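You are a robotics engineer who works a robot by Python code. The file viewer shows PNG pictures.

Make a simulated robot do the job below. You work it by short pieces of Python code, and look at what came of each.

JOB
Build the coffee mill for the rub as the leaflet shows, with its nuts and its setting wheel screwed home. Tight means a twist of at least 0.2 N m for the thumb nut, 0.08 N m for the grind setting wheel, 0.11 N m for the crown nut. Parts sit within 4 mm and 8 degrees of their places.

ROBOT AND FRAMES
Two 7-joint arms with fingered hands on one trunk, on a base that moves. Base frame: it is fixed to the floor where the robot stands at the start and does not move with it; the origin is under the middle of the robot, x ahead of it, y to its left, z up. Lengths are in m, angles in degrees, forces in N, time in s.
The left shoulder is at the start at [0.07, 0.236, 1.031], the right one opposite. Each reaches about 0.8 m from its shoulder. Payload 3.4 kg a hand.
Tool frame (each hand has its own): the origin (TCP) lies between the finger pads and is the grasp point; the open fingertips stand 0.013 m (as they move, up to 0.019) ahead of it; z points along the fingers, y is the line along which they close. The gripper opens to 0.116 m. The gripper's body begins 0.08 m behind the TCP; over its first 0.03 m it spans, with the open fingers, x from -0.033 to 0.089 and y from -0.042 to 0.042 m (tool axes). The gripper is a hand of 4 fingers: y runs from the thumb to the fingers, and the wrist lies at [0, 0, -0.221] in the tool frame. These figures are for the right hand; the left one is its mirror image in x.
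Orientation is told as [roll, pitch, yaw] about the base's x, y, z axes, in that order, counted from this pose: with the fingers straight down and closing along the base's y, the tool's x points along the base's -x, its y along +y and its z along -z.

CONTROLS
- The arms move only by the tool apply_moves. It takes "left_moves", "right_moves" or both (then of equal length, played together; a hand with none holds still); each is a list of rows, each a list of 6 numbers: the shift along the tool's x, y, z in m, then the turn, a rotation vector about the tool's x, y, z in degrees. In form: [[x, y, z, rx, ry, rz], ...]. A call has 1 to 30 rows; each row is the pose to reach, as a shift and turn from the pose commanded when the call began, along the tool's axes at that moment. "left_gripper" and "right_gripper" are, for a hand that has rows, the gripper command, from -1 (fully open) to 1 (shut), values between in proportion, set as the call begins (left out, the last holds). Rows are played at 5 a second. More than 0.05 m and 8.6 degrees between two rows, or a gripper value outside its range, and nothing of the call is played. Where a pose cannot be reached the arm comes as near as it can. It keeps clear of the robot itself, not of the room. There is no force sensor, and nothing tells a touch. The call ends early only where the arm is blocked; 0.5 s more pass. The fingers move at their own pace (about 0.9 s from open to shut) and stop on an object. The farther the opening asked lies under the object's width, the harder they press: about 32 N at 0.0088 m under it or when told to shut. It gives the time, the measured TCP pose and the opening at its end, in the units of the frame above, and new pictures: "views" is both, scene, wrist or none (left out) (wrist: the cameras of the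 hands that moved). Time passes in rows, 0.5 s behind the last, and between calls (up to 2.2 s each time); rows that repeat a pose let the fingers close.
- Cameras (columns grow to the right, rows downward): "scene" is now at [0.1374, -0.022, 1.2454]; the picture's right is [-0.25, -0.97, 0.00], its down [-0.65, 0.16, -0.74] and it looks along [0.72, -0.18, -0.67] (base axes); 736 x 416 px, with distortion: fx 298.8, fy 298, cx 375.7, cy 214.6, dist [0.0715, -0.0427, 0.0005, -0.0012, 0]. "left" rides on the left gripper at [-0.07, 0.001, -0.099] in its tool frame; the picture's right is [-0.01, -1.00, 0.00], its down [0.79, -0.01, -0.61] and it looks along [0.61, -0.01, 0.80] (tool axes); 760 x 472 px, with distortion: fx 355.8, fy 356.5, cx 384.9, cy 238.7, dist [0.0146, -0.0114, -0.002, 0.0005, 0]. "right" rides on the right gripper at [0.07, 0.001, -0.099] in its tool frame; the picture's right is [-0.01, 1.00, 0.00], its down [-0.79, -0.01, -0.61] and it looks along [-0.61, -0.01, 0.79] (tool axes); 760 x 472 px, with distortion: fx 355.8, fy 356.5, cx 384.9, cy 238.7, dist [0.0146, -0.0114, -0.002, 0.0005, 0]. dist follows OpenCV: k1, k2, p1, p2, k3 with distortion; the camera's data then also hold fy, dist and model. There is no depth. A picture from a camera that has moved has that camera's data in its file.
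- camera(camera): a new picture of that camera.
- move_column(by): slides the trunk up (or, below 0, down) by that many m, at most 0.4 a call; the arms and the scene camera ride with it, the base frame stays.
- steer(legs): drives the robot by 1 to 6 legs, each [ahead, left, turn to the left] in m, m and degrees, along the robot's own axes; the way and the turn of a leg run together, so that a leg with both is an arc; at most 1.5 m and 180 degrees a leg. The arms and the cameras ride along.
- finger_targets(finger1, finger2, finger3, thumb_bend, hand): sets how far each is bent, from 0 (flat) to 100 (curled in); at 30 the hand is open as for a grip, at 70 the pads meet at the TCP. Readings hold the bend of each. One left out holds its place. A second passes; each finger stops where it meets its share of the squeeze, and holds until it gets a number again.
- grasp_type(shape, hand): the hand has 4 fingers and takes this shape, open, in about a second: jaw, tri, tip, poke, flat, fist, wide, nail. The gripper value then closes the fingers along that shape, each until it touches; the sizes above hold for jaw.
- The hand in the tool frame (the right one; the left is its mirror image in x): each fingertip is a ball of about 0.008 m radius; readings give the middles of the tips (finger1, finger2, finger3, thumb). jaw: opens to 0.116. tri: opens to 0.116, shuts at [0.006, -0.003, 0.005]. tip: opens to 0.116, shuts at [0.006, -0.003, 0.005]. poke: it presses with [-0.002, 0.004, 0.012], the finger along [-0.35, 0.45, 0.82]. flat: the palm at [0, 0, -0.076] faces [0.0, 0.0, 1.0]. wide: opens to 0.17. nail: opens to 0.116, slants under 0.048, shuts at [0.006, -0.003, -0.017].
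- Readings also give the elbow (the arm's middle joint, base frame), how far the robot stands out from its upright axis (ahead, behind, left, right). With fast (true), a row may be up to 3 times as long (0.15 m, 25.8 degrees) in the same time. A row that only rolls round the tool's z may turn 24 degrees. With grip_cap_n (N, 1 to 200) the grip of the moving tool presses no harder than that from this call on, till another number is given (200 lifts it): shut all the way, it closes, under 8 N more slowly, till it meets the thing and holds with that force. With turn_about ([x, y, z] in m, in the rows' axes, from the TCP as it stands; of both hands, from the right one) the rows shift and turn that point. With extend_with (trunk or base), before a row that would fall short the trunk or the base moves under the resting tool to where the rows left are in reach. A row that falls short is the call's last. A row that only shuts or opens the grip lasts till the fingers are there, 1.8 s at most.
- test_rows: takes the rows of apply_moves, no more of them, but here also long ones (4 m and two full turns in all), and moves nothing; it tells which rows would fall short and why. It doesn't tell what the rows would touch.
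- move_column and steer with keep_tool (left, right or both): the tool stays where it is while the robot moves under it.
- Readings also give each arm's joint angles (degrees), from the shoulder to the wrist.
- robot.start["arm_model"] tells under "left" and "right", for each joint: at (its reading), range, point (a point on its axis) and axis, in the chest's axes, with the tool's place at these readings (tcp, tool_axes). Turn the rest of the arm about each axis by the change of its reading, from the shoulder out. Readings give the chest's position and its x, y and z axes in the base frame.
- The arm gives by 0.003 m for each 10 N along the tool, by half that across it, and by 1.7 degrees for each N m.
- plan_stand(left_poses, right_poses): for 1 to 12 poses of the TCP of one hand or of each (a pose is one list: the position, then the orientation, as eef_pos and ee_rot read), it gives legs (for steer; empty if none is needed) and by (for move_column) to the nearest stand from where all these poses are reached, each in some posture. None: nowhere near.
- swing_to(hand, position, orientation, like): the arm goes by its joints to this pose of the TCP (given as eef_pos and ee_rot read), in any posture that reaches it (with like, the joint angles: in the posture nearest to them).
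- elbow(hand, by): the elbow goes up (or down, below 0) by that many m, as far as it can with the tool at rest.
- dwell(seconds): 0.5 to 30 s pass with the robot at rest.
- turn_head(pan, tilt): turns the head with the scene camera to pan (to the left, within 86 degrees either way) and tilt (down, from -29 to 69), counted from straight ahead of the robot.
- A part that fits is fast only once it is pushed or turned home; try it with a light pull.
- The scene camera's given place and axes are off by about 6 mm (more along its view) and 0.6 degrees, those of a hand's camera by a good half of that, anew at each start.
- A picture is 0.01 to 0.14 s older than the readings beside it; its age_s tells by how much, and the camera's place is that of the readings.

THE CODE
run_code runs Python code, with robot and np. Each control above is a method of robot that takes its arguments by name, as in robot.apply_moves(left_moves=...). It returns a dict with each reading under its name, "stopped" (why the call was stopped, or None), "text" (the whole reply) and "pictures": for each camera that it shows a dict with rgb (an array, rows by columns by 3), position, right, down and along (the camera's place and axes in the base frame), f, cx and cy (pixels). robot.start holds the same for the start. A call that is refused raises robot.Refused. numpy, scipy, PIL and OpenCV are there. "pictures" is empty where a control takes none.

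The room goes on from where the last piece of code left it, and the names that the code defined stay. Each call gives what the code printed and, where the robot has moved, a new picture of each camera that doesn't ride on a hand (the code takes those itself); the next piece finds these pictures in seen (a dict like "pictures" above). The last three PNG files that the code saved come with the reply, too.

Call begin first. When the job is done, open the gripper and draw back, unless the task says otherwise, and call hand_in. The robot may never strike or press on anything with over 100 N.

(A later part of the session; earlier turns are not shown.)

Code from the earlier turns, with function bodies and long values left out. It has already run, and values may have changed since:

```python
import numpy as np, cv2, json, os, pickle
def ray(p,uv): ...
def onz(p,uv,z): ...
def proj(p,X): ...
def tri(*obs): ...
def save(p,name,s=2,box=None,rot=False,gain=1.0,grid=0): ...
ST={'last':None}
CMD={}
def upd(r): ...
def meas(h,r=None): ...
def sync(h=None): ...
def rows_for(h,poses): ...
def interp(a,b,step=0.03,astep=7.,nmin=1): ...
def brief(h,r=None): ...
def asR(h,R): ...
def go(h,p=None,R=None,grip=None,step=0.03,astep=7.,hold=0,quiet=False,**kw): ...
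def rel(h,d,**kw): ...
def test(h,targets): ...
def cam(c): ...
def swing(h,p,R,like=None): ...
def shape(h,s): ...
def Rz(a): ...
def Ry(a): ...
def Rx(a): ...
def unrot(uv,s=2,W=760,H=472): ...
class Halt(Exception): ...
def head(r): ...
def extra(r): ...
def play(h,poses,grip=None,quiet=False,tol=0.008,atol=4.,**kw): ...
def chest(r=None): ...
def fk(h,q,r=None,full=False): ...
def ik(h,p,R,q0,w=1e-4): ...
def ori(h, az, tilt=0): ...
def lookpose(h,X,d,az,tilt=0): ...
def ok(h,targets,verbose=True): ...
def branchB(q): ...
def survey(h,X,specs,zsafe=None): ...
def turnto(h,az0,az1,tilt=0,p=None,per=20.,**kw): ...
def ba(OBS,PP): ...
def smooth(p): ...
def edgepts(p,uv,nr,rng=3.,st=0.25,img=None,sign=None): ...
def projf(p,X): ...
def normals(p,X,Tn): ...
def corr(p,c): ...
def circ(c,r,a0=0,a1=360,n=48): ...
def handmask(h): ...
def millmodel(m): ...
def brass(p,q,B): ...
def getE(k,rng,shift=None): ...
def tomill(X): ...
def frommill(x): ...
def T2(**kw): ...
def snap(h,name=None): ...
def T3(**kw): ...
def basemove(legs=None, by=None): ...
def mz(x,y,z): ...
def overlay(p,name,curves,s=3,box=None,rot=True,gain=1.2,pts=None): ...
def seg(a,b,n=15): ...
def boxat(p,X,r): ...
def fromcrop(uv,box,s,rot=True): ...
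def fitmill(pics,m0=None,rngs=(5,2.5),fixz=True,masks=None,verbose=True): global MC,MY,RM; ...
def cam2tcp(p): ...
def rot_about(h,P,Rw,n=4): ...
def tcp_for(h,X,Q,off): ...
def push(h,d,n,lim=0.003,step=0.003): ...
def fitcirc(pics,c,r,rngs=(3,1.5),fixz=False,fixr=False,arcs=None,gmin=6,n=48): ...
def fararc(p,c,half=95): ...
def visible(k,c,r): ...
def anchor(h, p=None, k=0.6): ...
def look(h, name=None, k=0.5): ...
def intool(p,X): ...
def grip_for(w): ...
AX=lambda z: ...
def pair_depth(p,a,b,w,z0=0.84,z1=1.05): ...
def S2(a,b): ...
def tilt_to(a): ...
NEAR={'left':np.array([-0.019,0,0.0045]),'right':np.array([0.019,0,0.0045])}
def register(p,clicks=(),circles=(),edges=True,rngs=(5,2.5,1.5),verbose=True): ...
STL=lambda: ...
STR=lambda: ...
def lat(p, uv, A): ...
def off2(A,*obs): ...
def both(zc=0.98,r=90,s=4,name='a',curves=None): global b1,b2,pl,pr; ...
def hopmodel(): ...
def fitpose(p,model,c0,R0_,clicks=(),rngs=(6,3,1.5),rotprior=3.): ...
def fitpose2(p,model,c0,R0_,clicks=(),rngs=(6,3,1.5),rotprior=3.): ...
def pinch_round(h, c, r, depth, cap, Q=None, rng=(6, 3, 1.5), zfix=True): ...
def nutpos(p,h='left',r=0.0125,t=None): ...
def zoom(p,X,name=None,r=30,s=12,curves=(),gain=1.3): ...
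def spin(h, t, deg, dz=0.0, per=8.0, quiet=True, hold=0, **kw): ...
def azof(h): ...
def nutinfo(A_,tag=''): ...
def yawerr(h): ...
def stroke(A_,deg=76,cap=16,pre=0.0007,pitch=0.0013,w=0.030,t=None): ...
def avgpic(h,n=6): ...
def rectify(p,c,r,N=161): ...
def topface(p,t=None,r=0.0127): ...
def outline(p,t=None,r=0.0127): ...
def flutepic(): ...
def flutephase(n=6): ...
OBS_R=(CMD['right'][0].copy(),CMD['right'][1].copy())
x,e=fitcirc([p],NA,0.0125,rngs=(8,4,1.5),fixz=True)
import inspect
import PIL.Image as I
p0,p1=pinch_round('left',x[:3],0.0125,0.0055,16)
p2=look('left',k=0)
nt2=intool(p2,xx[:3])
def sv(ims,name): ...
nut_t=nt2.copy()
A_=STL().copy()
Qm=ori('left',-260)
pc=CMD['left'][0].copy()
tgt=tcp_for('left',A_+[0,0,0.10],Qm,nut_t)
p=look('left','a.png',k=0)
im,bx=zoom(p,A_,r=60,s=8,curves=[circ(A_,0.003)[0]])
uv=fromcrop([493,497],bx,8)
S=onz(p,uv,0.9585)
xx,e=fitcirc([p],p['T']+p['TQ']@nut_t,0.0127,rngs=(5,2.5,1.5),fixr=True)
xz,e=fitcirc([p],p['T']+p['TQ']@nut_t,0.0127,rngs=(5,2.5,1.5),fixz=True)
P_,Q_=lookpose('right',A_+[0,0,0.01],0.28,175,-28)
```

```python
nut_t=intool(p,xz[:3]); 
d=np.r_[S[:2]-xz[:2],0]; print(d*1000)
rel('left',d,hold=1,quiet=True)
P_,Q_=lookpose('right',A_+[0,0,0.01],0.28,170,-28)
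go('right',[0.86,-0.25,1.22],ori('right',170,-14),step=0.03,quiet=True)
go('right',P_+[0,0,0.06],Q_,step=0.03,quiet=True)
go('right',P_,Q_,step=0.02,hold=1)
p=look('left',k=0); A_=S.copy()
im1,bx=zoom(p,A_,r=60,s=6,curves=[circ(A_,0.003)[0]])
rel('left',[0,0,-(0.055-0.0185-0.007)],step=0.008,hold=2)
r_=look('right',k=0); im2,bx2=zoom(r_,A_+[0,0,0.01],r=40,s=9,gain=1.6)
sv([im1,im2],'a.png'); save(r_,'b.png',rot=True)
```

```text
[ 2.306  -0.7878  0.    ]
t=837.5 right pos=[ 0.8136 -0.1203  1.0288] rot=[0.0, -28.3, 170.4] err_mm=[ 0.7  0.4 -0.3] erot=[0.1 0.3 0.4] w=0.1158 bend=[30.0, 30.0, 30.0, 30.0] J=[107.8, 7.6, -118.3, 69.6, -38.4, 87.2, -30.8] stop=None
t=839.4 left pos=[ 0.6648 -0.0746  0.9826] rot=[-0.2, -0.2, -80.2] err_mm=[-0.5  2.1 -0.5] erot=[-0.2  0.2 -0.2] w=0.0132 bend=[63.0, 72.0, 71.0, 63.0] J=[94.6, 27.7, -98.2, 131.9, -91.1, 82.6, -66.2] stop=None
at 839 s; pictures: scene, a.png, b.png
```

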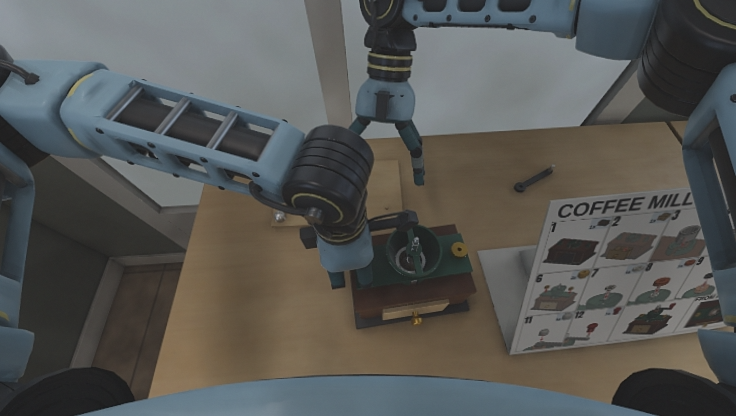

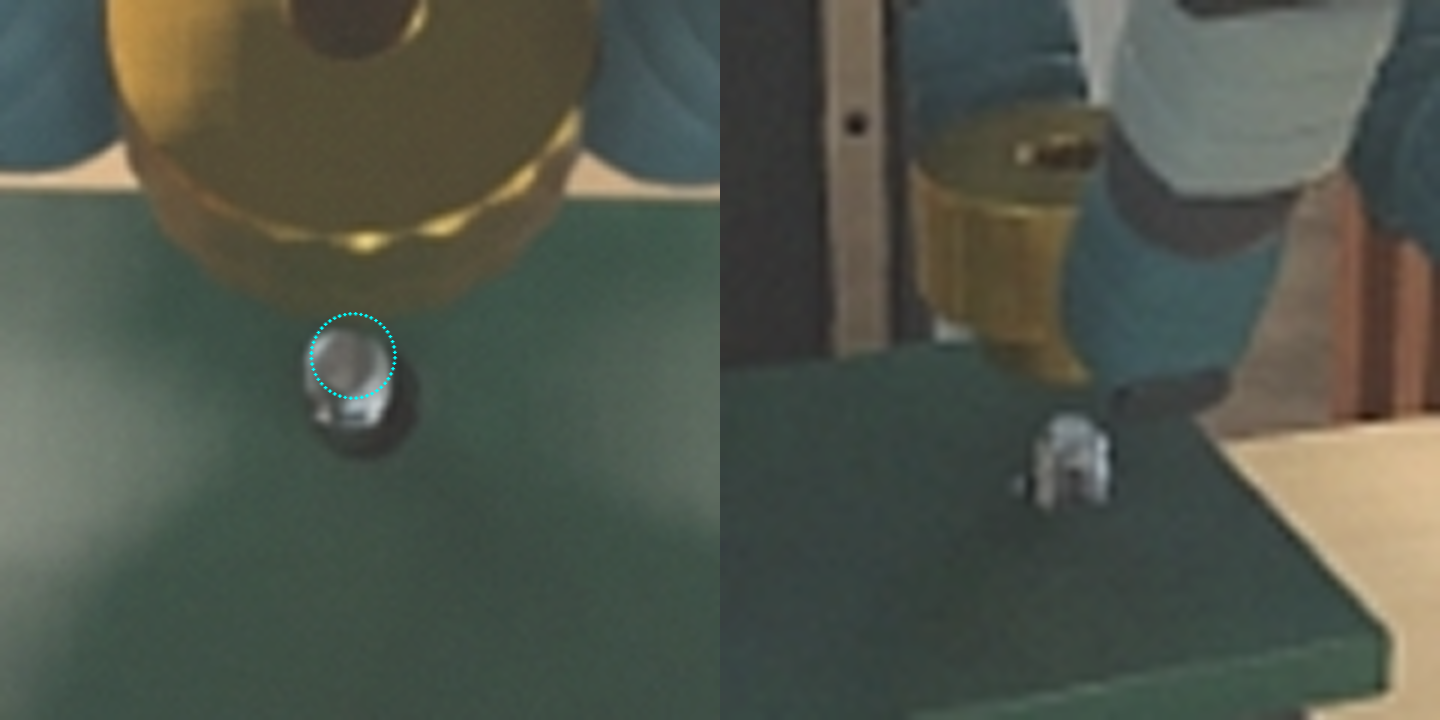

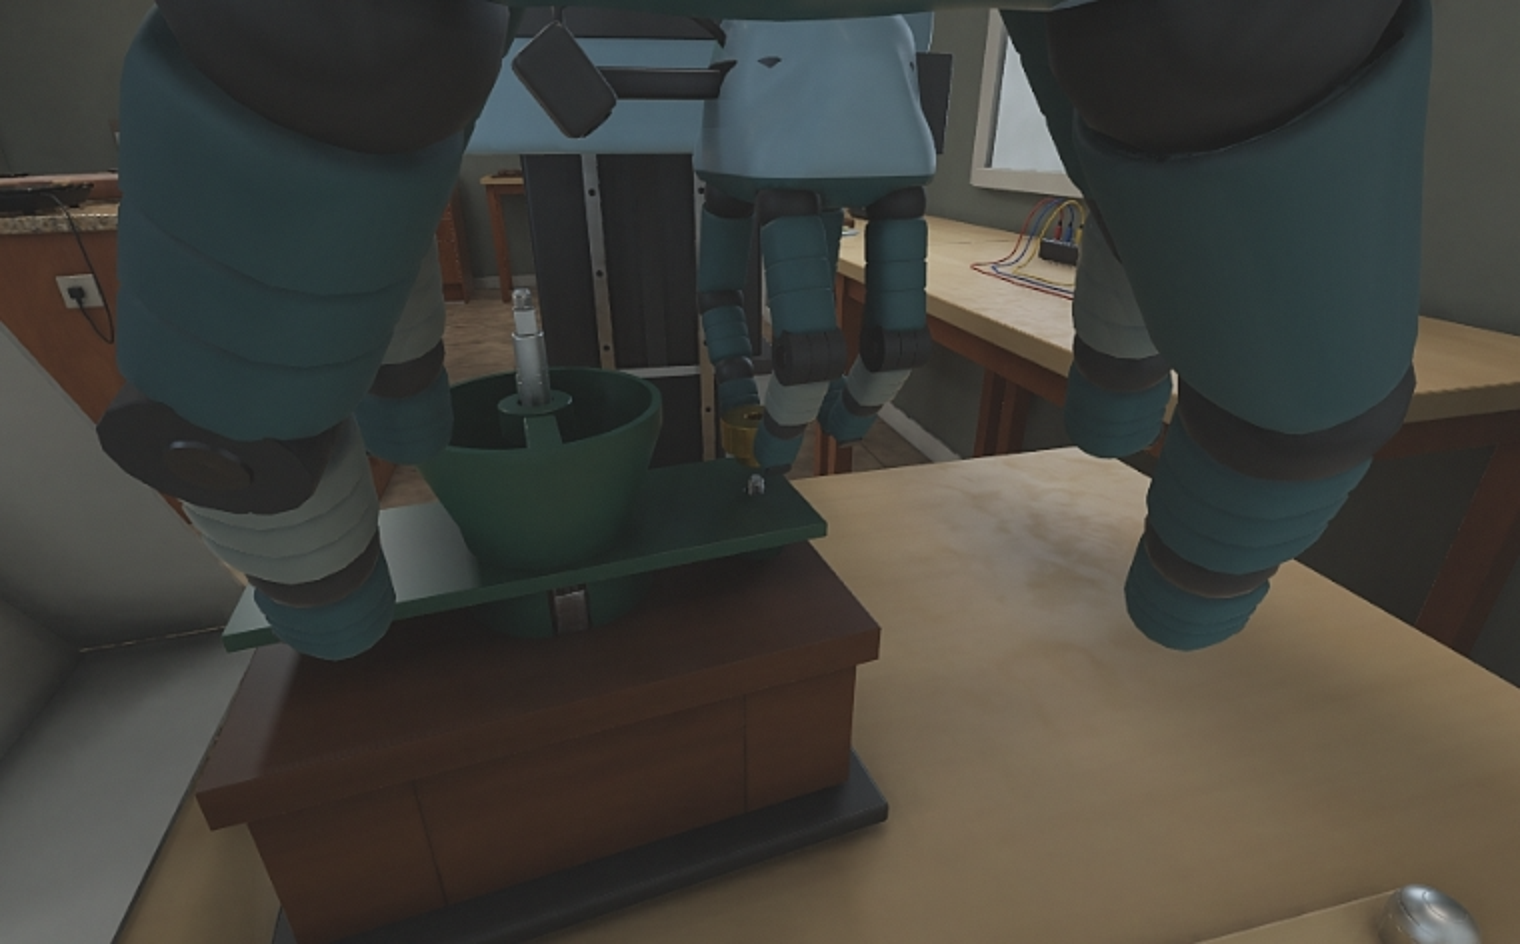

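```python
rel('left',[0,0,-0.004],step=0.004,hold=1,quiet=True)
spin('left',nut_t,38,hold=1)
i0,j0,x0=nutinfo(A_,'above')
push('left',[0,0,-0.006],4,lim=0.003)
i1,j1,x1=nutinfo(A_,'pushed')
sv([i0,i1,j0,j1],'a.png')
```

```text
above nut in tool [ 0.3 -0.   0.5] cmd z 0.9791 meas 0.9785 0.14
lag mm [-0.6, 0.5, 0.3, -1.4]
t=843.7 left pos=[ 0.6549 -0.0817  0.9745] rot=[-0.1, 0.0, -42.3] err_mm=[-0.4  1.9  1.4] erot=[-0.1  0.1 -0.3] w=0.0123 bend=[63.0, 72.0, 71.0, 64.0] J=[92.6, 25.4, -98.6, 132.3, -93.4, 82.8, -25.4] stop=None
pushed nut in tool [ 1.5 -0.3  1.3] cmd z 0.9731 meas 0.9745 0.11
at 844 s; pictures: scene, a.png
```

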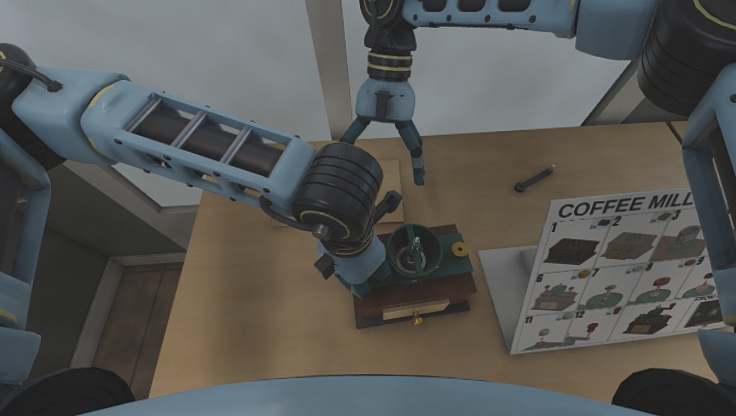

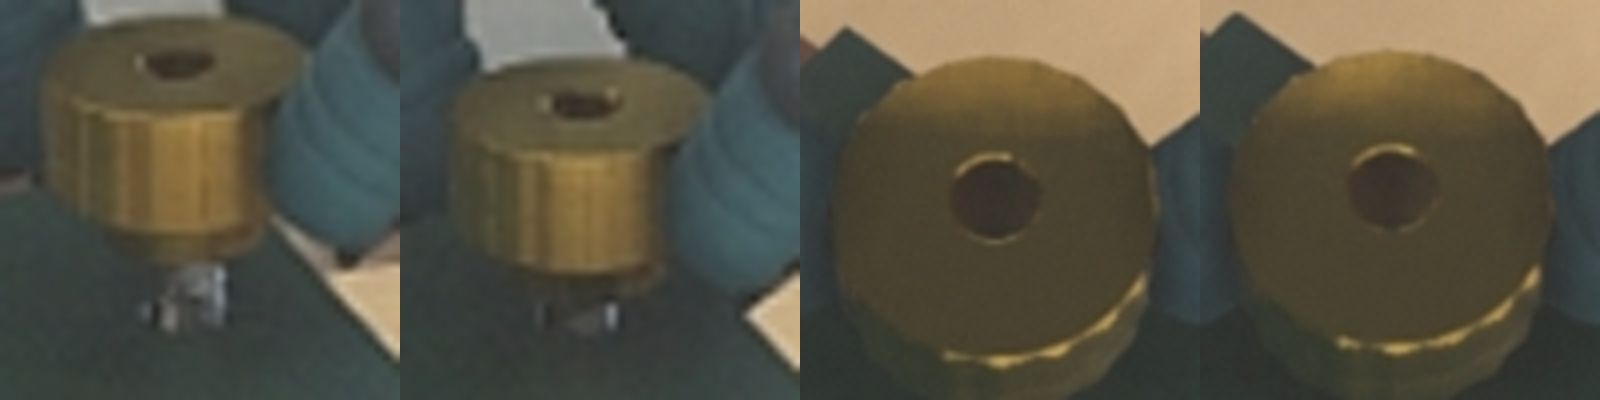

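```python
spin('left',nut_t,-76,dz=-0.0002,hold=1)
i0,j0,x0=nutinfo(A_,'turned'); print(yawerr('left')[0])
go('left',grip=grip_for(0.030),hold=2,quiet=True)
i1,j1,x1=nutinfo(A_,'open'); print(yawerr('left')[0])
sv([i0,i1,j0,j1],'a.png')
```

```text
turned nut in tool [ 1.  -0.7  0.3] cmd z 0.9729 meas 0.9744 0.23
-0.3454082563944589
open nut in tool [ 0.3 -1.5 -1.3] cmd z 0.9729 meas 0.9735 0.2
-0.26243113003038465
at 848 s; pictures: scene, a.png
```

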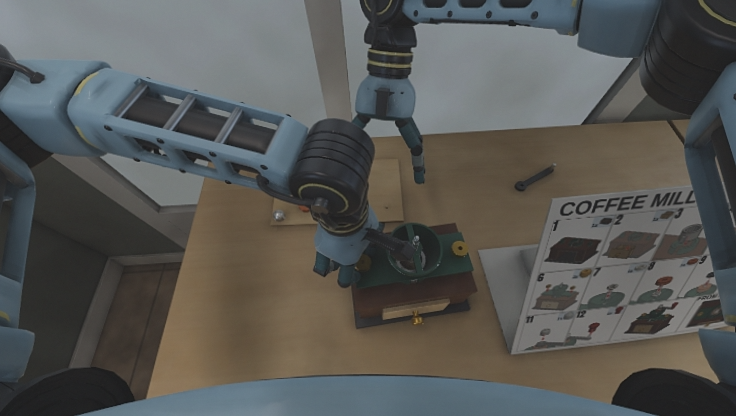

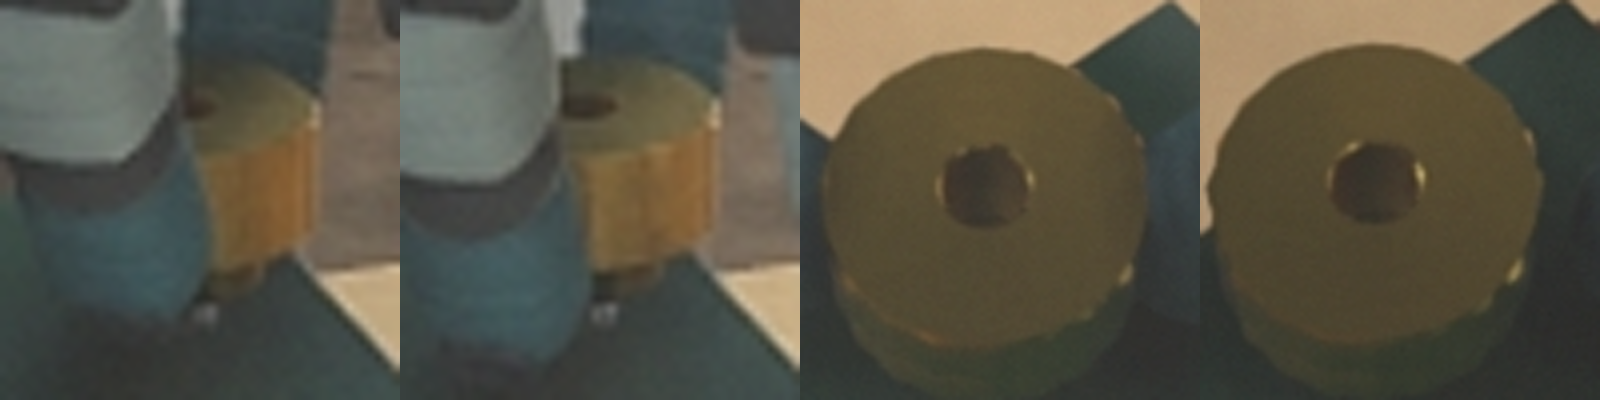

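```python
rel('left',[0,0,0.0004],quiet=True)
ims=[]
for k in range(4):
    tw,pa,pb=stroke(A_,deg=76,cap=16,pitch=0.001)
    i0,j0,x0=nutinfo(A_,str(k)); ims.append(i0)
sv(ims,'a.png')
```

```text
twist -0.27 deg = -0.16 Nm (held -0.37 free -0.10) j7 -0.3 [-0.5 -0.3  1.8] [63.0, 72.0, 71.0, 63.0]
0 nut in tool [-0.  -1.1 -2.7] cmd z 0.9731 meas 0.9732 0.24
twist -0.06 deg = -0.04 Nm (held 0.04 free 0.10) j7 0.0 [-1.5  0.2 -0.9] [63.0, 71.0, 71.0, 63.0]
1 nut in tool [ 0.5 -0.8 -2.1] cmd z 0.9729 meas 0.973 0.24
twist -0.24 deg = -0.14 Nm (held -0.35 free -0.11) j7 -0.1 [-2.4 -1.2  1.7] [63.0, 72.0, 71.0, 64.0]
2 nut in tool [ 0.3 -1.6 -1.7] cmd z 0.9727 meas 0.9728 0.25
twist -0.27 deg = -0.16 Nm (held -0.12 free 0.15) j7 -0.2 [-1.3  0.7 -1.2] [63.0, 72.0, 71.0, 63.0]
3 nut in tool [ 0.7 -0.5 -2.1] cmd z 0.9725 meas 0.9716 0.27
at 883 s; pictures: scene, a.png
```

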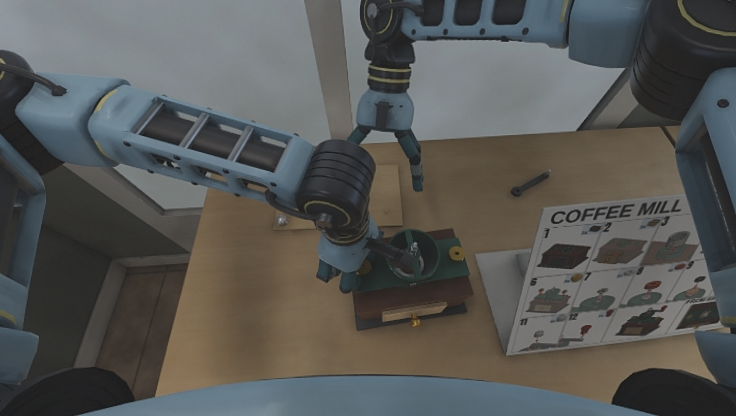

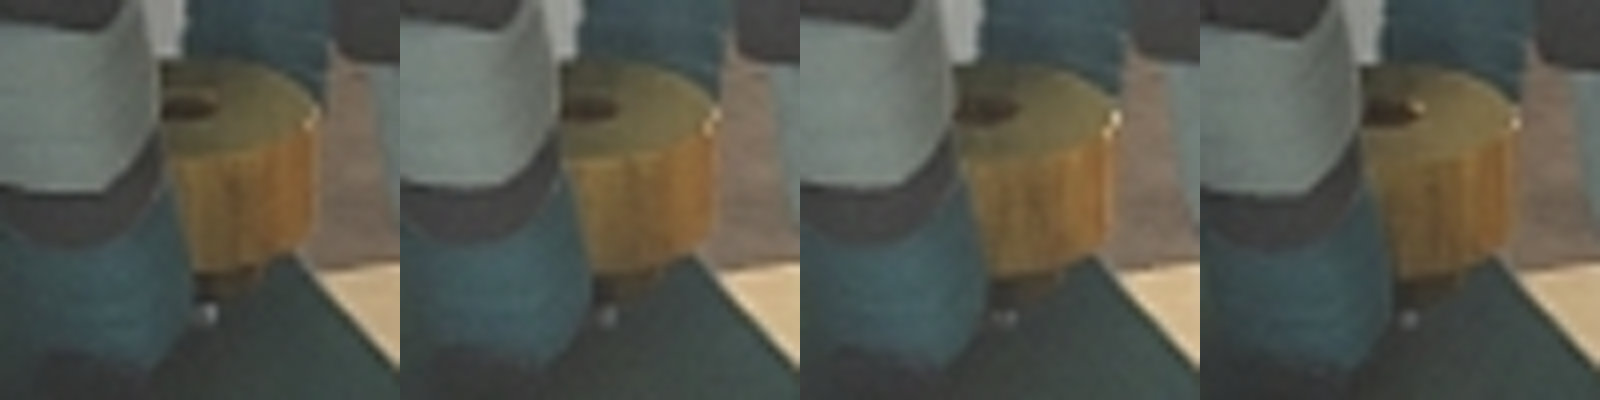

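```python
ims=[]
for k in range(12):
    tw,pa,pb=stroke(A_,deg=76,cap=16,pitch=0.001)
    i0,j0,x0=nutinfo(A_,str(k)); ims.append(i0)
    if tw>0.2: break
sv(ims[::-1][::3][::-1],'a.png')
```

```text
twist -0.10 deg = -0.06 Nm (held 0.06 free 0.16) j7 -0.1 [-0.6  0.1  1.3] [63.0, 72.0, 72.0, 62.0]
0 nut in tool [ 0.2 -1.2 -2.3] cmd z 0.9723 meas 0.9723 0.26
twist -0.25 deg = -0.14 Nm (held -0.46 free -0.21) j7 -0.3 [-0.7 -0.4 -0.4] [63.0, 71.0, 71.0, 63.0]
1 nut in tool [ 1.2 -0.4 -0.5] cmd z 0.9721 meas 0.9722 0.3
twist -0.50 deg = -0.29 Nm (held -0.58 free -0.08) j7 -0.5 [-0.2  0.2  0. ] [63.0, 72.0, 71.0, 62.0]
2 nut in tool [ 0.2 -0.9 -1.5] cmd z 0.9719 meas 0.9729 0.2
twist -0.35 deg = -0.20 Nm (held -0.15 free 0.19) j7 -0.2 [-2.7 -1.3  1. ] [62.0, 72.0, 71.0, 64.0]
3 nut in tool [ 0.8 -1.2 -2.5] cmd z 0.9717 meas 0.9708 0.26
twist -0.34 deg = -0.20 Nm (held -0.34 free -0.00) j7 -0.6 [-1.3  0.6  0.9] [62.0, 72.0, 72.0, 64.0]
4 nut in tool [ 1.1 -0.9 -2.5] cmd z 0.9714 meas 0.9708 0.25
twist -0.18 deg = -0.11 Nm (held -0.13 free 0.05) j7 -0.2 [-2.4 -1.9  0.7] [63.0, 71.0, 72.0, 64.0]
5 nut in tool [ 0.3 -1.1 -2.7] cmd z 0.9712 meas 0.9705 0.24
twist -0.44 deg = -0.26 Nm (held -0.53 free -0.09) j7 -0.4 [-1.7  0.3 -0.3] [62.0, 71.0, 72.0, 64.0]
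6 nut in tool [ 1.6 -1.3 -1.8] cmd z 0.971 meas 0.9705 0.18
twist -0.02 deg = -0.01 Nm (held -0.14 free -0.12) j7 0.0 [-1.2 -1.1 -0.8] [63.0, 72.0, 71.0, 63.0]
7 nut in tool [ 2.3 -0.9 -2. ] cmd z 0.9708 meas 0.9689 0.22
twist -0.23 deg = -0.13 Nm (held -0.08 free 0.14) j7 -0.2 [-1.4  1.   0.7] [62.0, 72.0, 71.0, 64.0]
8 nut in tool [ 1.9 -0.6 -0.6] cmd z 0.9706 meas 0.9708 0.21
twist -0.27 deg = -0.16 Nm (held -0.25 free 0.03) j7 -0.3 [-2.8 -0.7  1.2] [63.0, 71.0, 71.0, 63.0]
9 nut in tool [ 2.7 -0.8 -0.9] cmd z 0.9704 meas 0.9702 0.18
twist -0.40 deg = -0.23 Nm (held -0.70 free -0.30) j7 -0.3 [-1.6 -0.5  0.2] [62.0, 72.0, 71.0, 64.0]
10 nut in tool [ 2.1 -0.3 -0.7] cmd z 0.9702 meas 0.9702 0.2
twist -0.24 deg = -0.14 Nm (held -0.38 free -0.14) j7 -0.2 [-2.8 -1.1  0. ] [62.0, 72.0, 71.0, 64.0]
11 nut in tool [ 2.2 -0.6 -1. ] cmd z 0.97 meas 0.9695 0.22
at 987 s; pictures: scene, a.png
```

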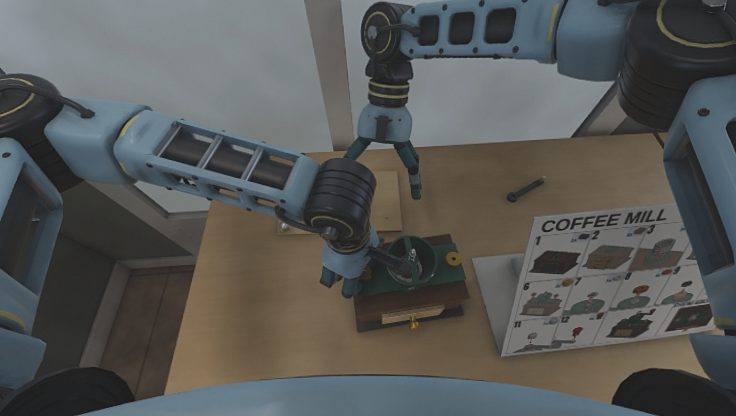

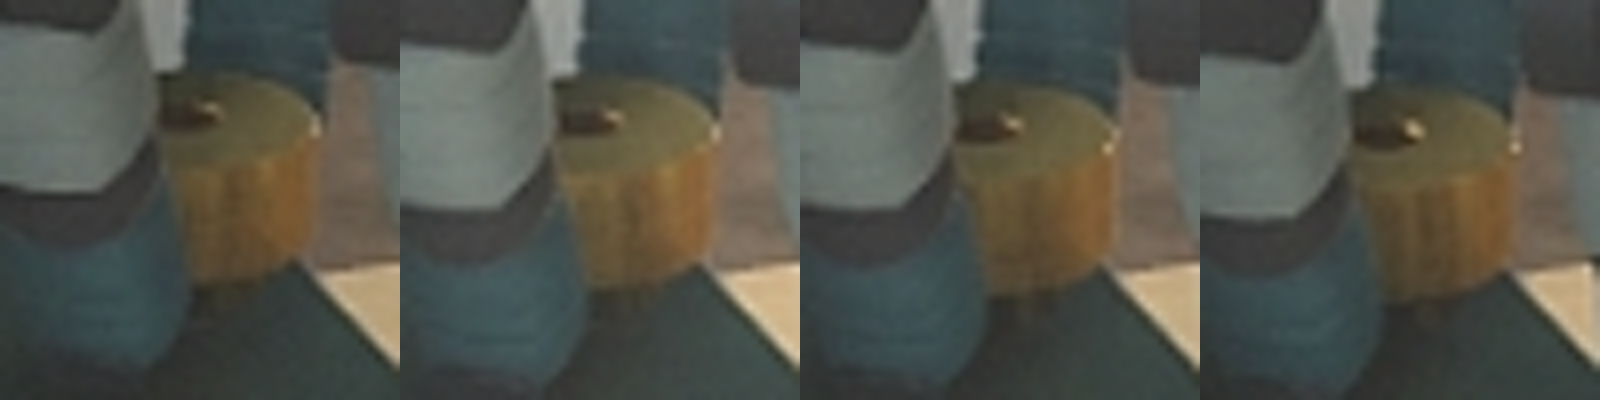

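```python
print(ST['last'].keys())
print(ST['last'].get('chest_pos'))
def recentre(h,t,r,target,lim=0.004):
    p=look(h,k=0); x,e=fitcirc([p],p['T']+p['TQ']@t,r,rngs=(6,3,1.5),fixr=True); tt=intool(p,x[:3]); d=(tt-target)[:2]
    print('in tool',(tt*1000).round(1),'shift',(d*1000).round(1),round(e,2))
    if 0.0005<np.linalg.norm(d)<lim: rel(h,CMD[h][1]@np.r_[d,0],hold=1,quiet=True)
    return tt
recentre('left',nut_t,0.0127,np.array([-0.0188,0.001,0]))
nut_t=np.array([-0.0188,0.001,-0.0015])
ims=[]
for k in range(6):
    tw,pa,pb=stroke(A_,deg=76,cap=16,pitch=0.0006,pre=0.0004)
    i0,j0,x0=nutinfo(A_,str(k)); ims.append(i0)
    if tw>0.2: break
sv(ims[-4:],'a.png')
```

```text
dict_keys(['stopped', 'text', 't', 'left_eef_pos', 'left_ee_rot', 'left_grip_width', 'left_shape', 'left_bend', 'left_fingertips', 'left_joint angles', 'left_elbow', 'right_eef_pos', 'right_ee_rot', 'right_grip_width', 'right_shape', 'right_bend', 'right_fingertips', 'right_joint angles', 'right_elbow', "left joints allow a turn about the tool's z of", 'trunk travel left (down, up)', 'robot x, y, heading', 'stands out', 'chest position', 'chest axes', 'head pan, tilt', 'pictures'])
None
in tool [-16.2   1.2  -1.7] shift [2.6 0.2] 0.2
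twist -0.16 deg = -0.10 Nm (held -0.21 free -0.04) j7 -0.1 [-0.2 -2.5 -0.3] [64.0, 71.0, 71.0, 62.0]
0 nut in tool [-0.5  0.4  0.2] cmd z 0.9698 meas 0.9716 0.29
twist -0.05 deg = -0.03 Nm (held -0.26 free -0.21) j7 0.0 [ 0.1 -2.2  1.2] [64.0, 72.0, 71.0, 62.0]
1 nut in tool [-1.   0.4 -0.8] cmd z 0.9697 meas 0.9702 0.37
twist 0.06 deg = 0.04 Nm (held -0.20 free -0.26) j7 0.0 [-0.9 -1.1  0.5] [64.0, 71.0, 72.0, 62.0]
2 nut in tool [-1.4  0.3 -0.6] cmd z 0.9696 meas 0.9698 0.3
twist -0.07 deg = -0.04 Nm (held -0.36 free -0.29) j7 -0.2 [ 1.   2.3 -0.8] [64.0, 71.0, 72.0, 63.0]
3 nut in tool [-1.4  0.1 -1.3] cmd z 0.9695 meas 0.9695 0.33
twist 0.06 deg = 0.03 Nm (held 0.16 free 0.10) j7 -0.1 [ 0.9  1.7 -0.1] [64.0, 71.0, 71.0, 62.0]
4 nut in tool [-0.6 -0.4 -0.8] cmd z 0.9693 meas 0.9703 0.34
twist -0.05 deg = -0.03 Nm (held -0.33 free -0.28) j7 -0.1 [ 0.8  1.1 -0.4] [64.0, 71.0, 72.0, 62.0]
5 nut in tool [-0.  -0.6 -0.1] cmd z 0.9692 meas 0.9691 0.23
at 1039 s; pictures: scene, a.png
```

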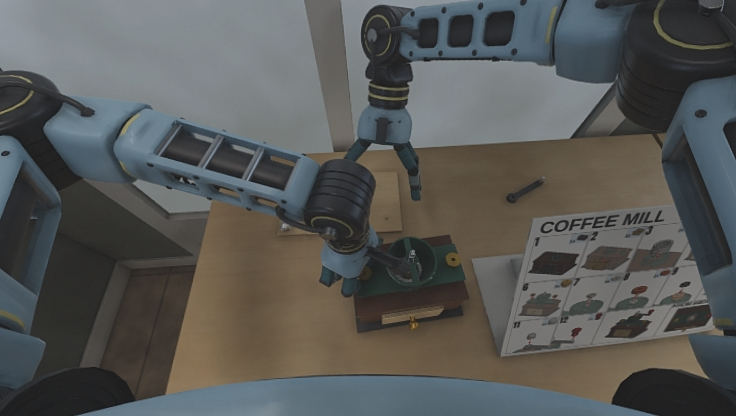

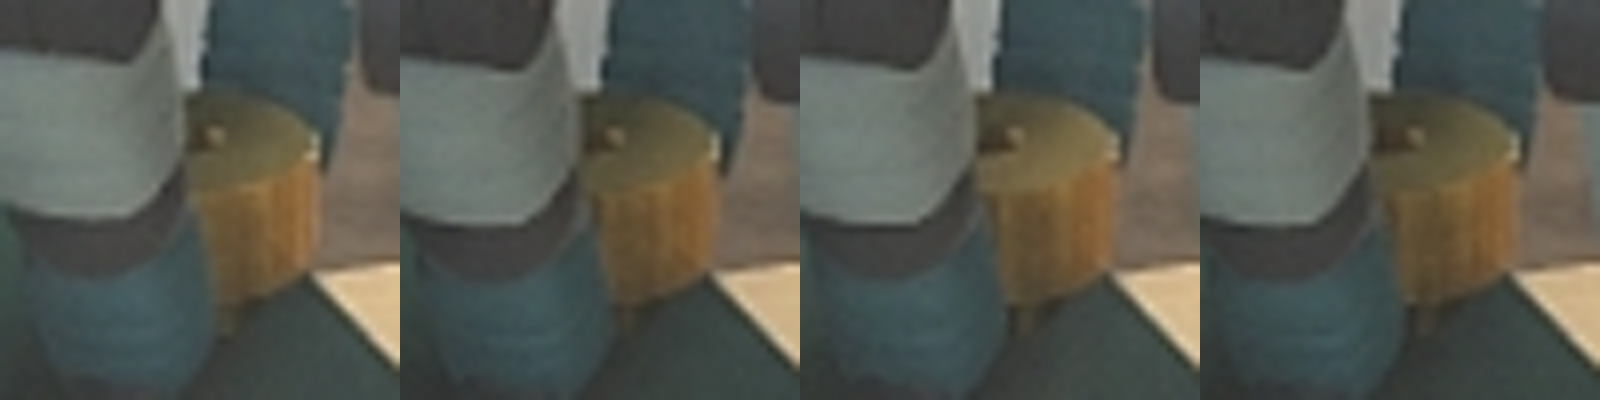

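```python
rel('left',[0,0,0.0004],quiet=True)
ims=[]; ph,am,im=flutephase(); print('phase',ph,am); ims.append(im)
for cap in (27,200,200):
    tw,pa,pb=stroke(A_,deg=45,cap=cap,pitch=0.0,pre=0.0003)
    ph,am,im=flutephase(); print('phase',ph,am); ims.append(im)
    i0,j0,x0=nutinfo(A_,str(cap))
sv(ims,'a.png')
```

```text
phase -5.9 31
twist 0.37 deg = 0.22 Nm (held 0.19 free -0.18) j7 0.1 [2.3 2.4 0.6] [65.0, 72.0, 72.0, 62.0]
phase -7.6 104
27 nut in tool [-0.8 -0.4 -0.2] cmd z 0.9696 meas 0.971 0.26
twist 0.75 deg = 0.44 Nm (held 0.66 free -0.10) j7 0.8 [-1.7  0.2  1.1] [63.0, 72.0, 72.0, 63.0]
phase -5.5 242
200 nut in tool [-1.  -0.4 -0.1] cmd z 0.9696 meas 0.9704 0.27
twist 0.37 deg = 0.22 Nm (held 0.40 free 0.03) j7 0.0 [ 3.   6.  -0.1] [67.0, 73.0, 71.0, 62.0]
phase 8.3 449
200 nut in tool [-1.6 -0.5 -1. ] cmd z 0.9696 meas 0.9697 0.28
at 1060 s; pictures: scene, a.png
```

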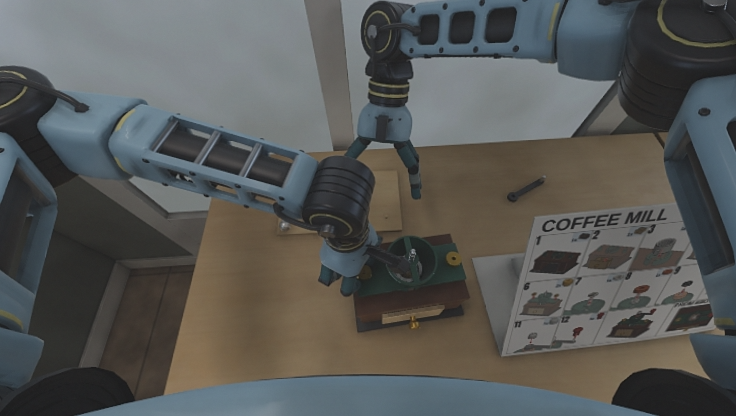

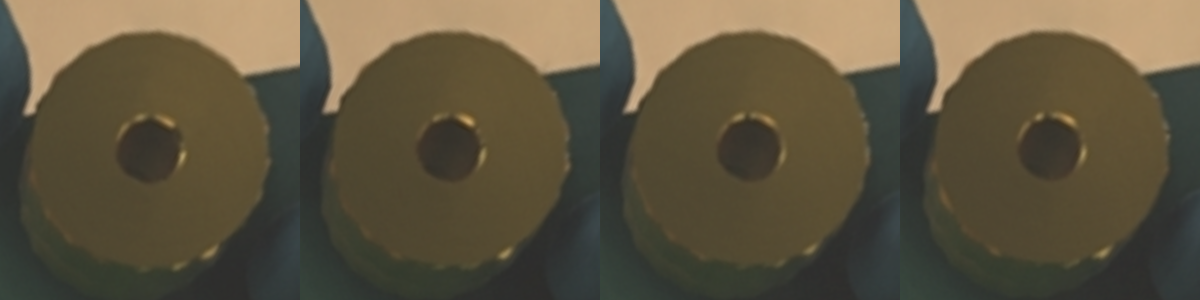

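```python
go('left',grip=grip_for(0.036),hold=2,quiet=True)
rel('left',[0,0,0.03],step=0.01,quiet=True); rel('left',[0,0,0.08],step=0.03)
r_=avgpic('right',4)
sv([zoom(r_,A_+[0,0,0.005],r=40,s=8,gain=1.9)[0]],'a.png')
save(r_,'b.png',rot=True,gain=1.4)
print(azof('left'))
```

```text
t=1062.9 left pos=[ 0.6785 -0.0745  1.0799] rot=[-0.1, 0.0, -117.9] err_mm=[-0.3  0.8  0.3] erot=[0.  0.1 0.1] w=0.0366 bend=[58.0, 57.0, 58.0, 57.0] J=[98.3, 28.7, -89.7, 129.6, -81.8, 88.7, -107.3] stop=None
62.939190945735575
at 1063 s; pictures: scene, a.png, b.png
```

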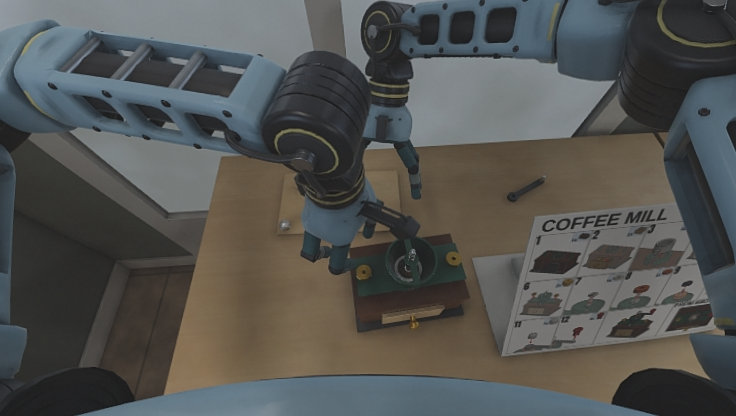

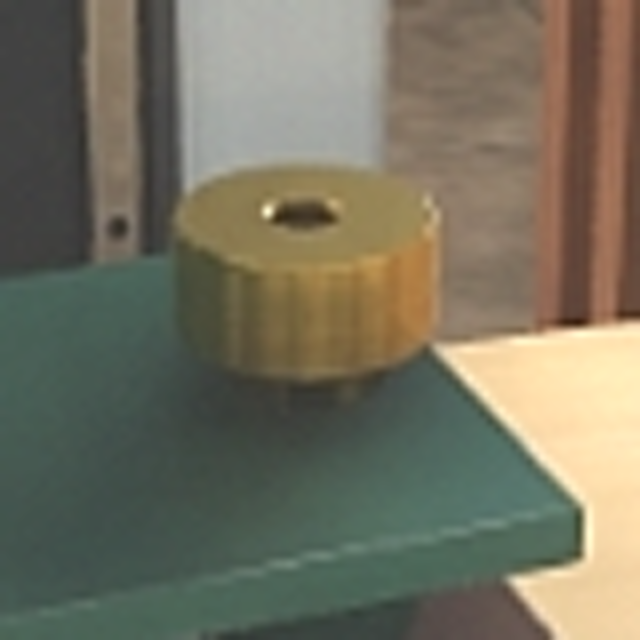

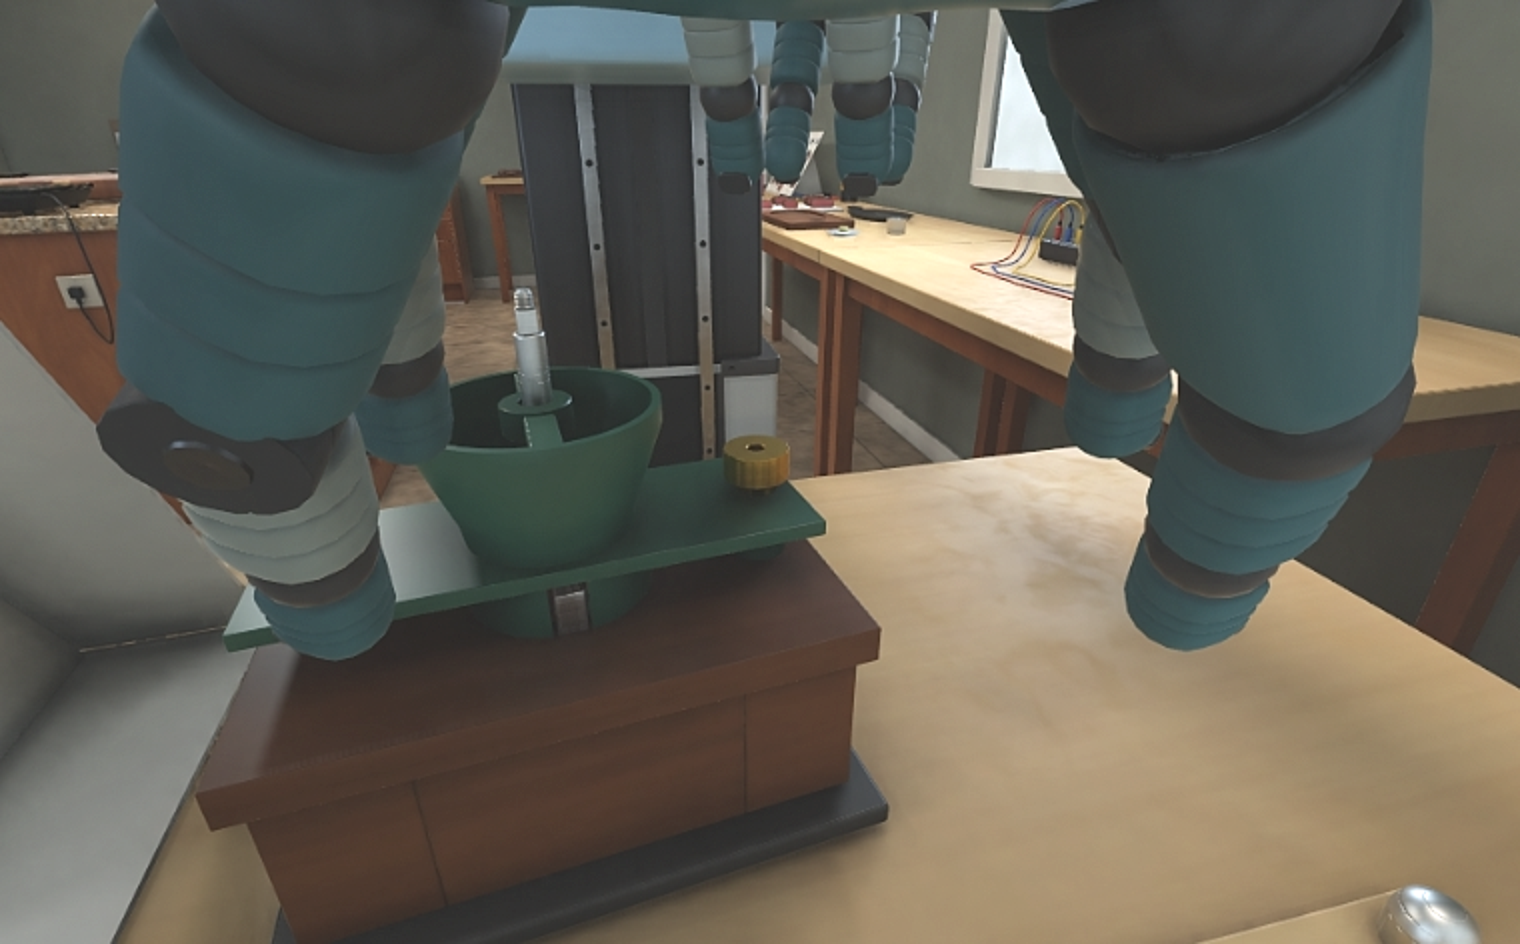

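```python
go('right',CMD['right'][0]+[0,0,0.06],step=0.03,quiet=True)
go('right',[0.86,-0.25,1.22],ori('right',170,-14),step=0.03,quiet=True)
go('right',[0.80,-0.40,1.24],ori('right',165),step=0.03)
WW=np.array([0.9518,-0.0424,0.852])
Qw=ori('left',-60)
go('left',[0.80,-0.02,1.08],step=0.03,quiet=True)
turnto('left',-297.06,-60,quiet=True)
tgt=tcp_for('left',WW+[0,0,0.07],Qw,NEAR['left']); print(ok('left',[(tgt,Qw),(tgt-[0,0,0.07],Qw)]))
go('left',tgt+[0,0,0.06],Qw,step=0.03,quiet=True); go('left',tgt,Qw,step=0.02,hold=2)
p=look('left',k=0); save(p,'a.png',rot=True)
xw,e=fitcirc([p],WW,0.0112,rngs=(8,4,1.5),fixz=True); print(xw,e)
sv([zoom(p,xw[:3],r=45,s=8,curves=[circ(xw[:3],xw[3])[0]])[0]],'b.png'); pw1=p
```

```text
t=1068.1 right pos=[ 0.802  -0.4026  1.2415] rot=[-0.2, -0.1, 164.8] err_mm=[ 2.  -2.6  1.5] erot=[ 0.2  0.  -0.2] w=0.1158 bend=[30.0, 30.0, 30.0, 30.0] J=[147.8, 58.7, -124.5, 104.2, -59.5, 100.1, -35.3] stop=None
True
t=1077.5 left pos=[ 0.9608 -0.0586  0.9275] rot=[0.0, 0.1, 119.7] err_mm=[-1. -0.  1.] erot=[-0.1 -0.  -0.3] w=0.0366 bend=[58.0, 57.0, 58.0, 57.0] J=[83.0, 5.3, -104.4, 48.2, -85.2, 73.9, 72.7] stop=None
[ 0.952  -0.0444  0.852   0.0115] 0.1478681983544161
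at 1077 s; pictures: scene, a.png, b.png
```

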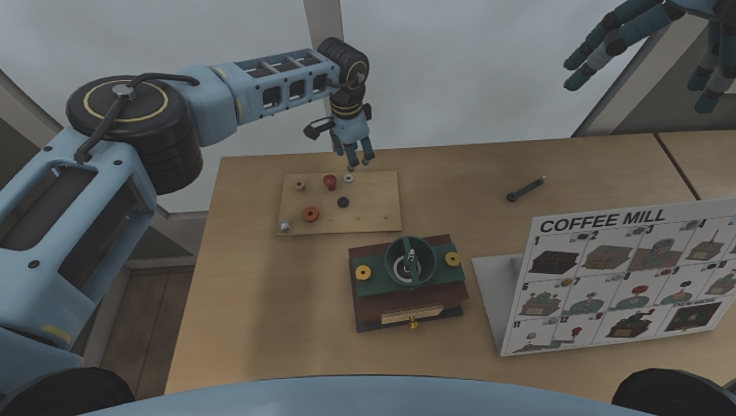

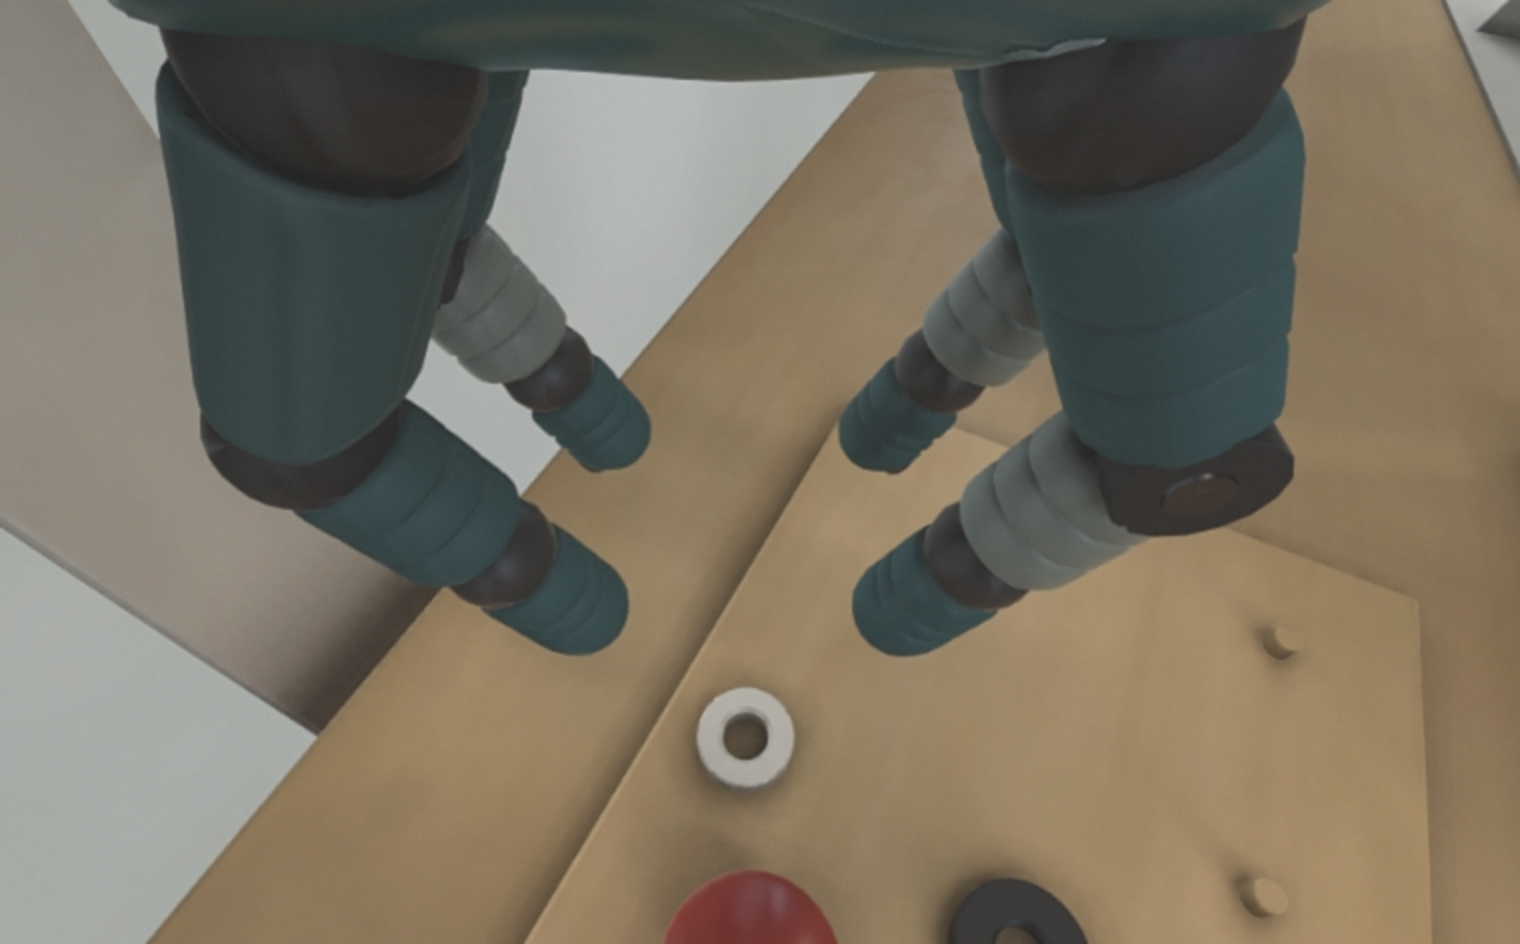

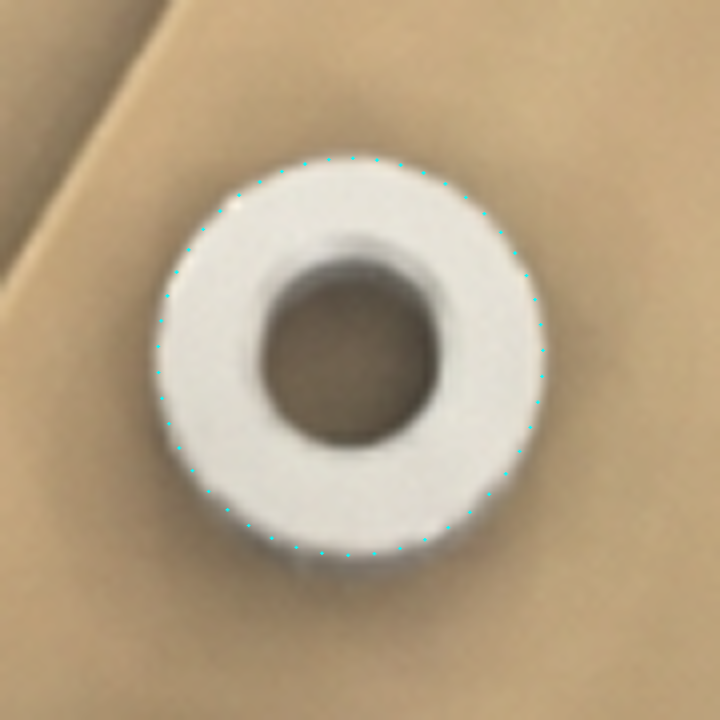

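```python
go('left',tcp_for('left',xw[:3]+[0,0,0.018],Qw,NEAR['left']),Qw,step=0.015,hold=2)
p=look('left',k=0); pw2=p
xw2,e=fitcirc([pw1,pw2],xw[:3],xw[3],rngs=(6,3,1.5)); print(xw2,e)
xw3,e=fitcirc([pw2],xw[:3],xw[3],rngs=(6,3,1.5),fixz=True); print(xw3,e)
save(p,'a.png',rot=True)
sv([zoom(p,xw3[:3],r=55,s=8,curves=[circ(xw3[:3],xw3[3])[0],circ(xw3[:3]-[0,0,0.004],xw3[3])[0],circ(xw3[:3]-[0,0,0.006],xw3[3])[0]])[0]],'b.png')
print(ST['last']['left_fingertips'])
```

```text
t=1078.8 left pos=[ 0.9627 -0.0613  0.8733] rot=[0.0, 0.0, 119.7] err_mm=[ 0.7 -0.8 -1.2] erot=[ 0.   0.  -0.3] w=0.0366 bend=[58.0, 57.0, 58.0, 57.0] J=[76.4, -0.1, -105.4, 36.9, -86.1, 69.8, 67.8] stop=None
[ 0.9507 -0.0423  0.86    0.011 ] 0.16558532523528302
[ 0.9515 -0.0459  0.852   0.0116] 0.09171727917822318
[[-0.0191, 0.0265, 0.0037], [0.0194, 0.0258, 0.0041], [0.0183, -0.0258, 0.0041], [-0.0186, -0.026, 0.0043]]
at 1079 s; pictures: scene, a.png, b.png
```

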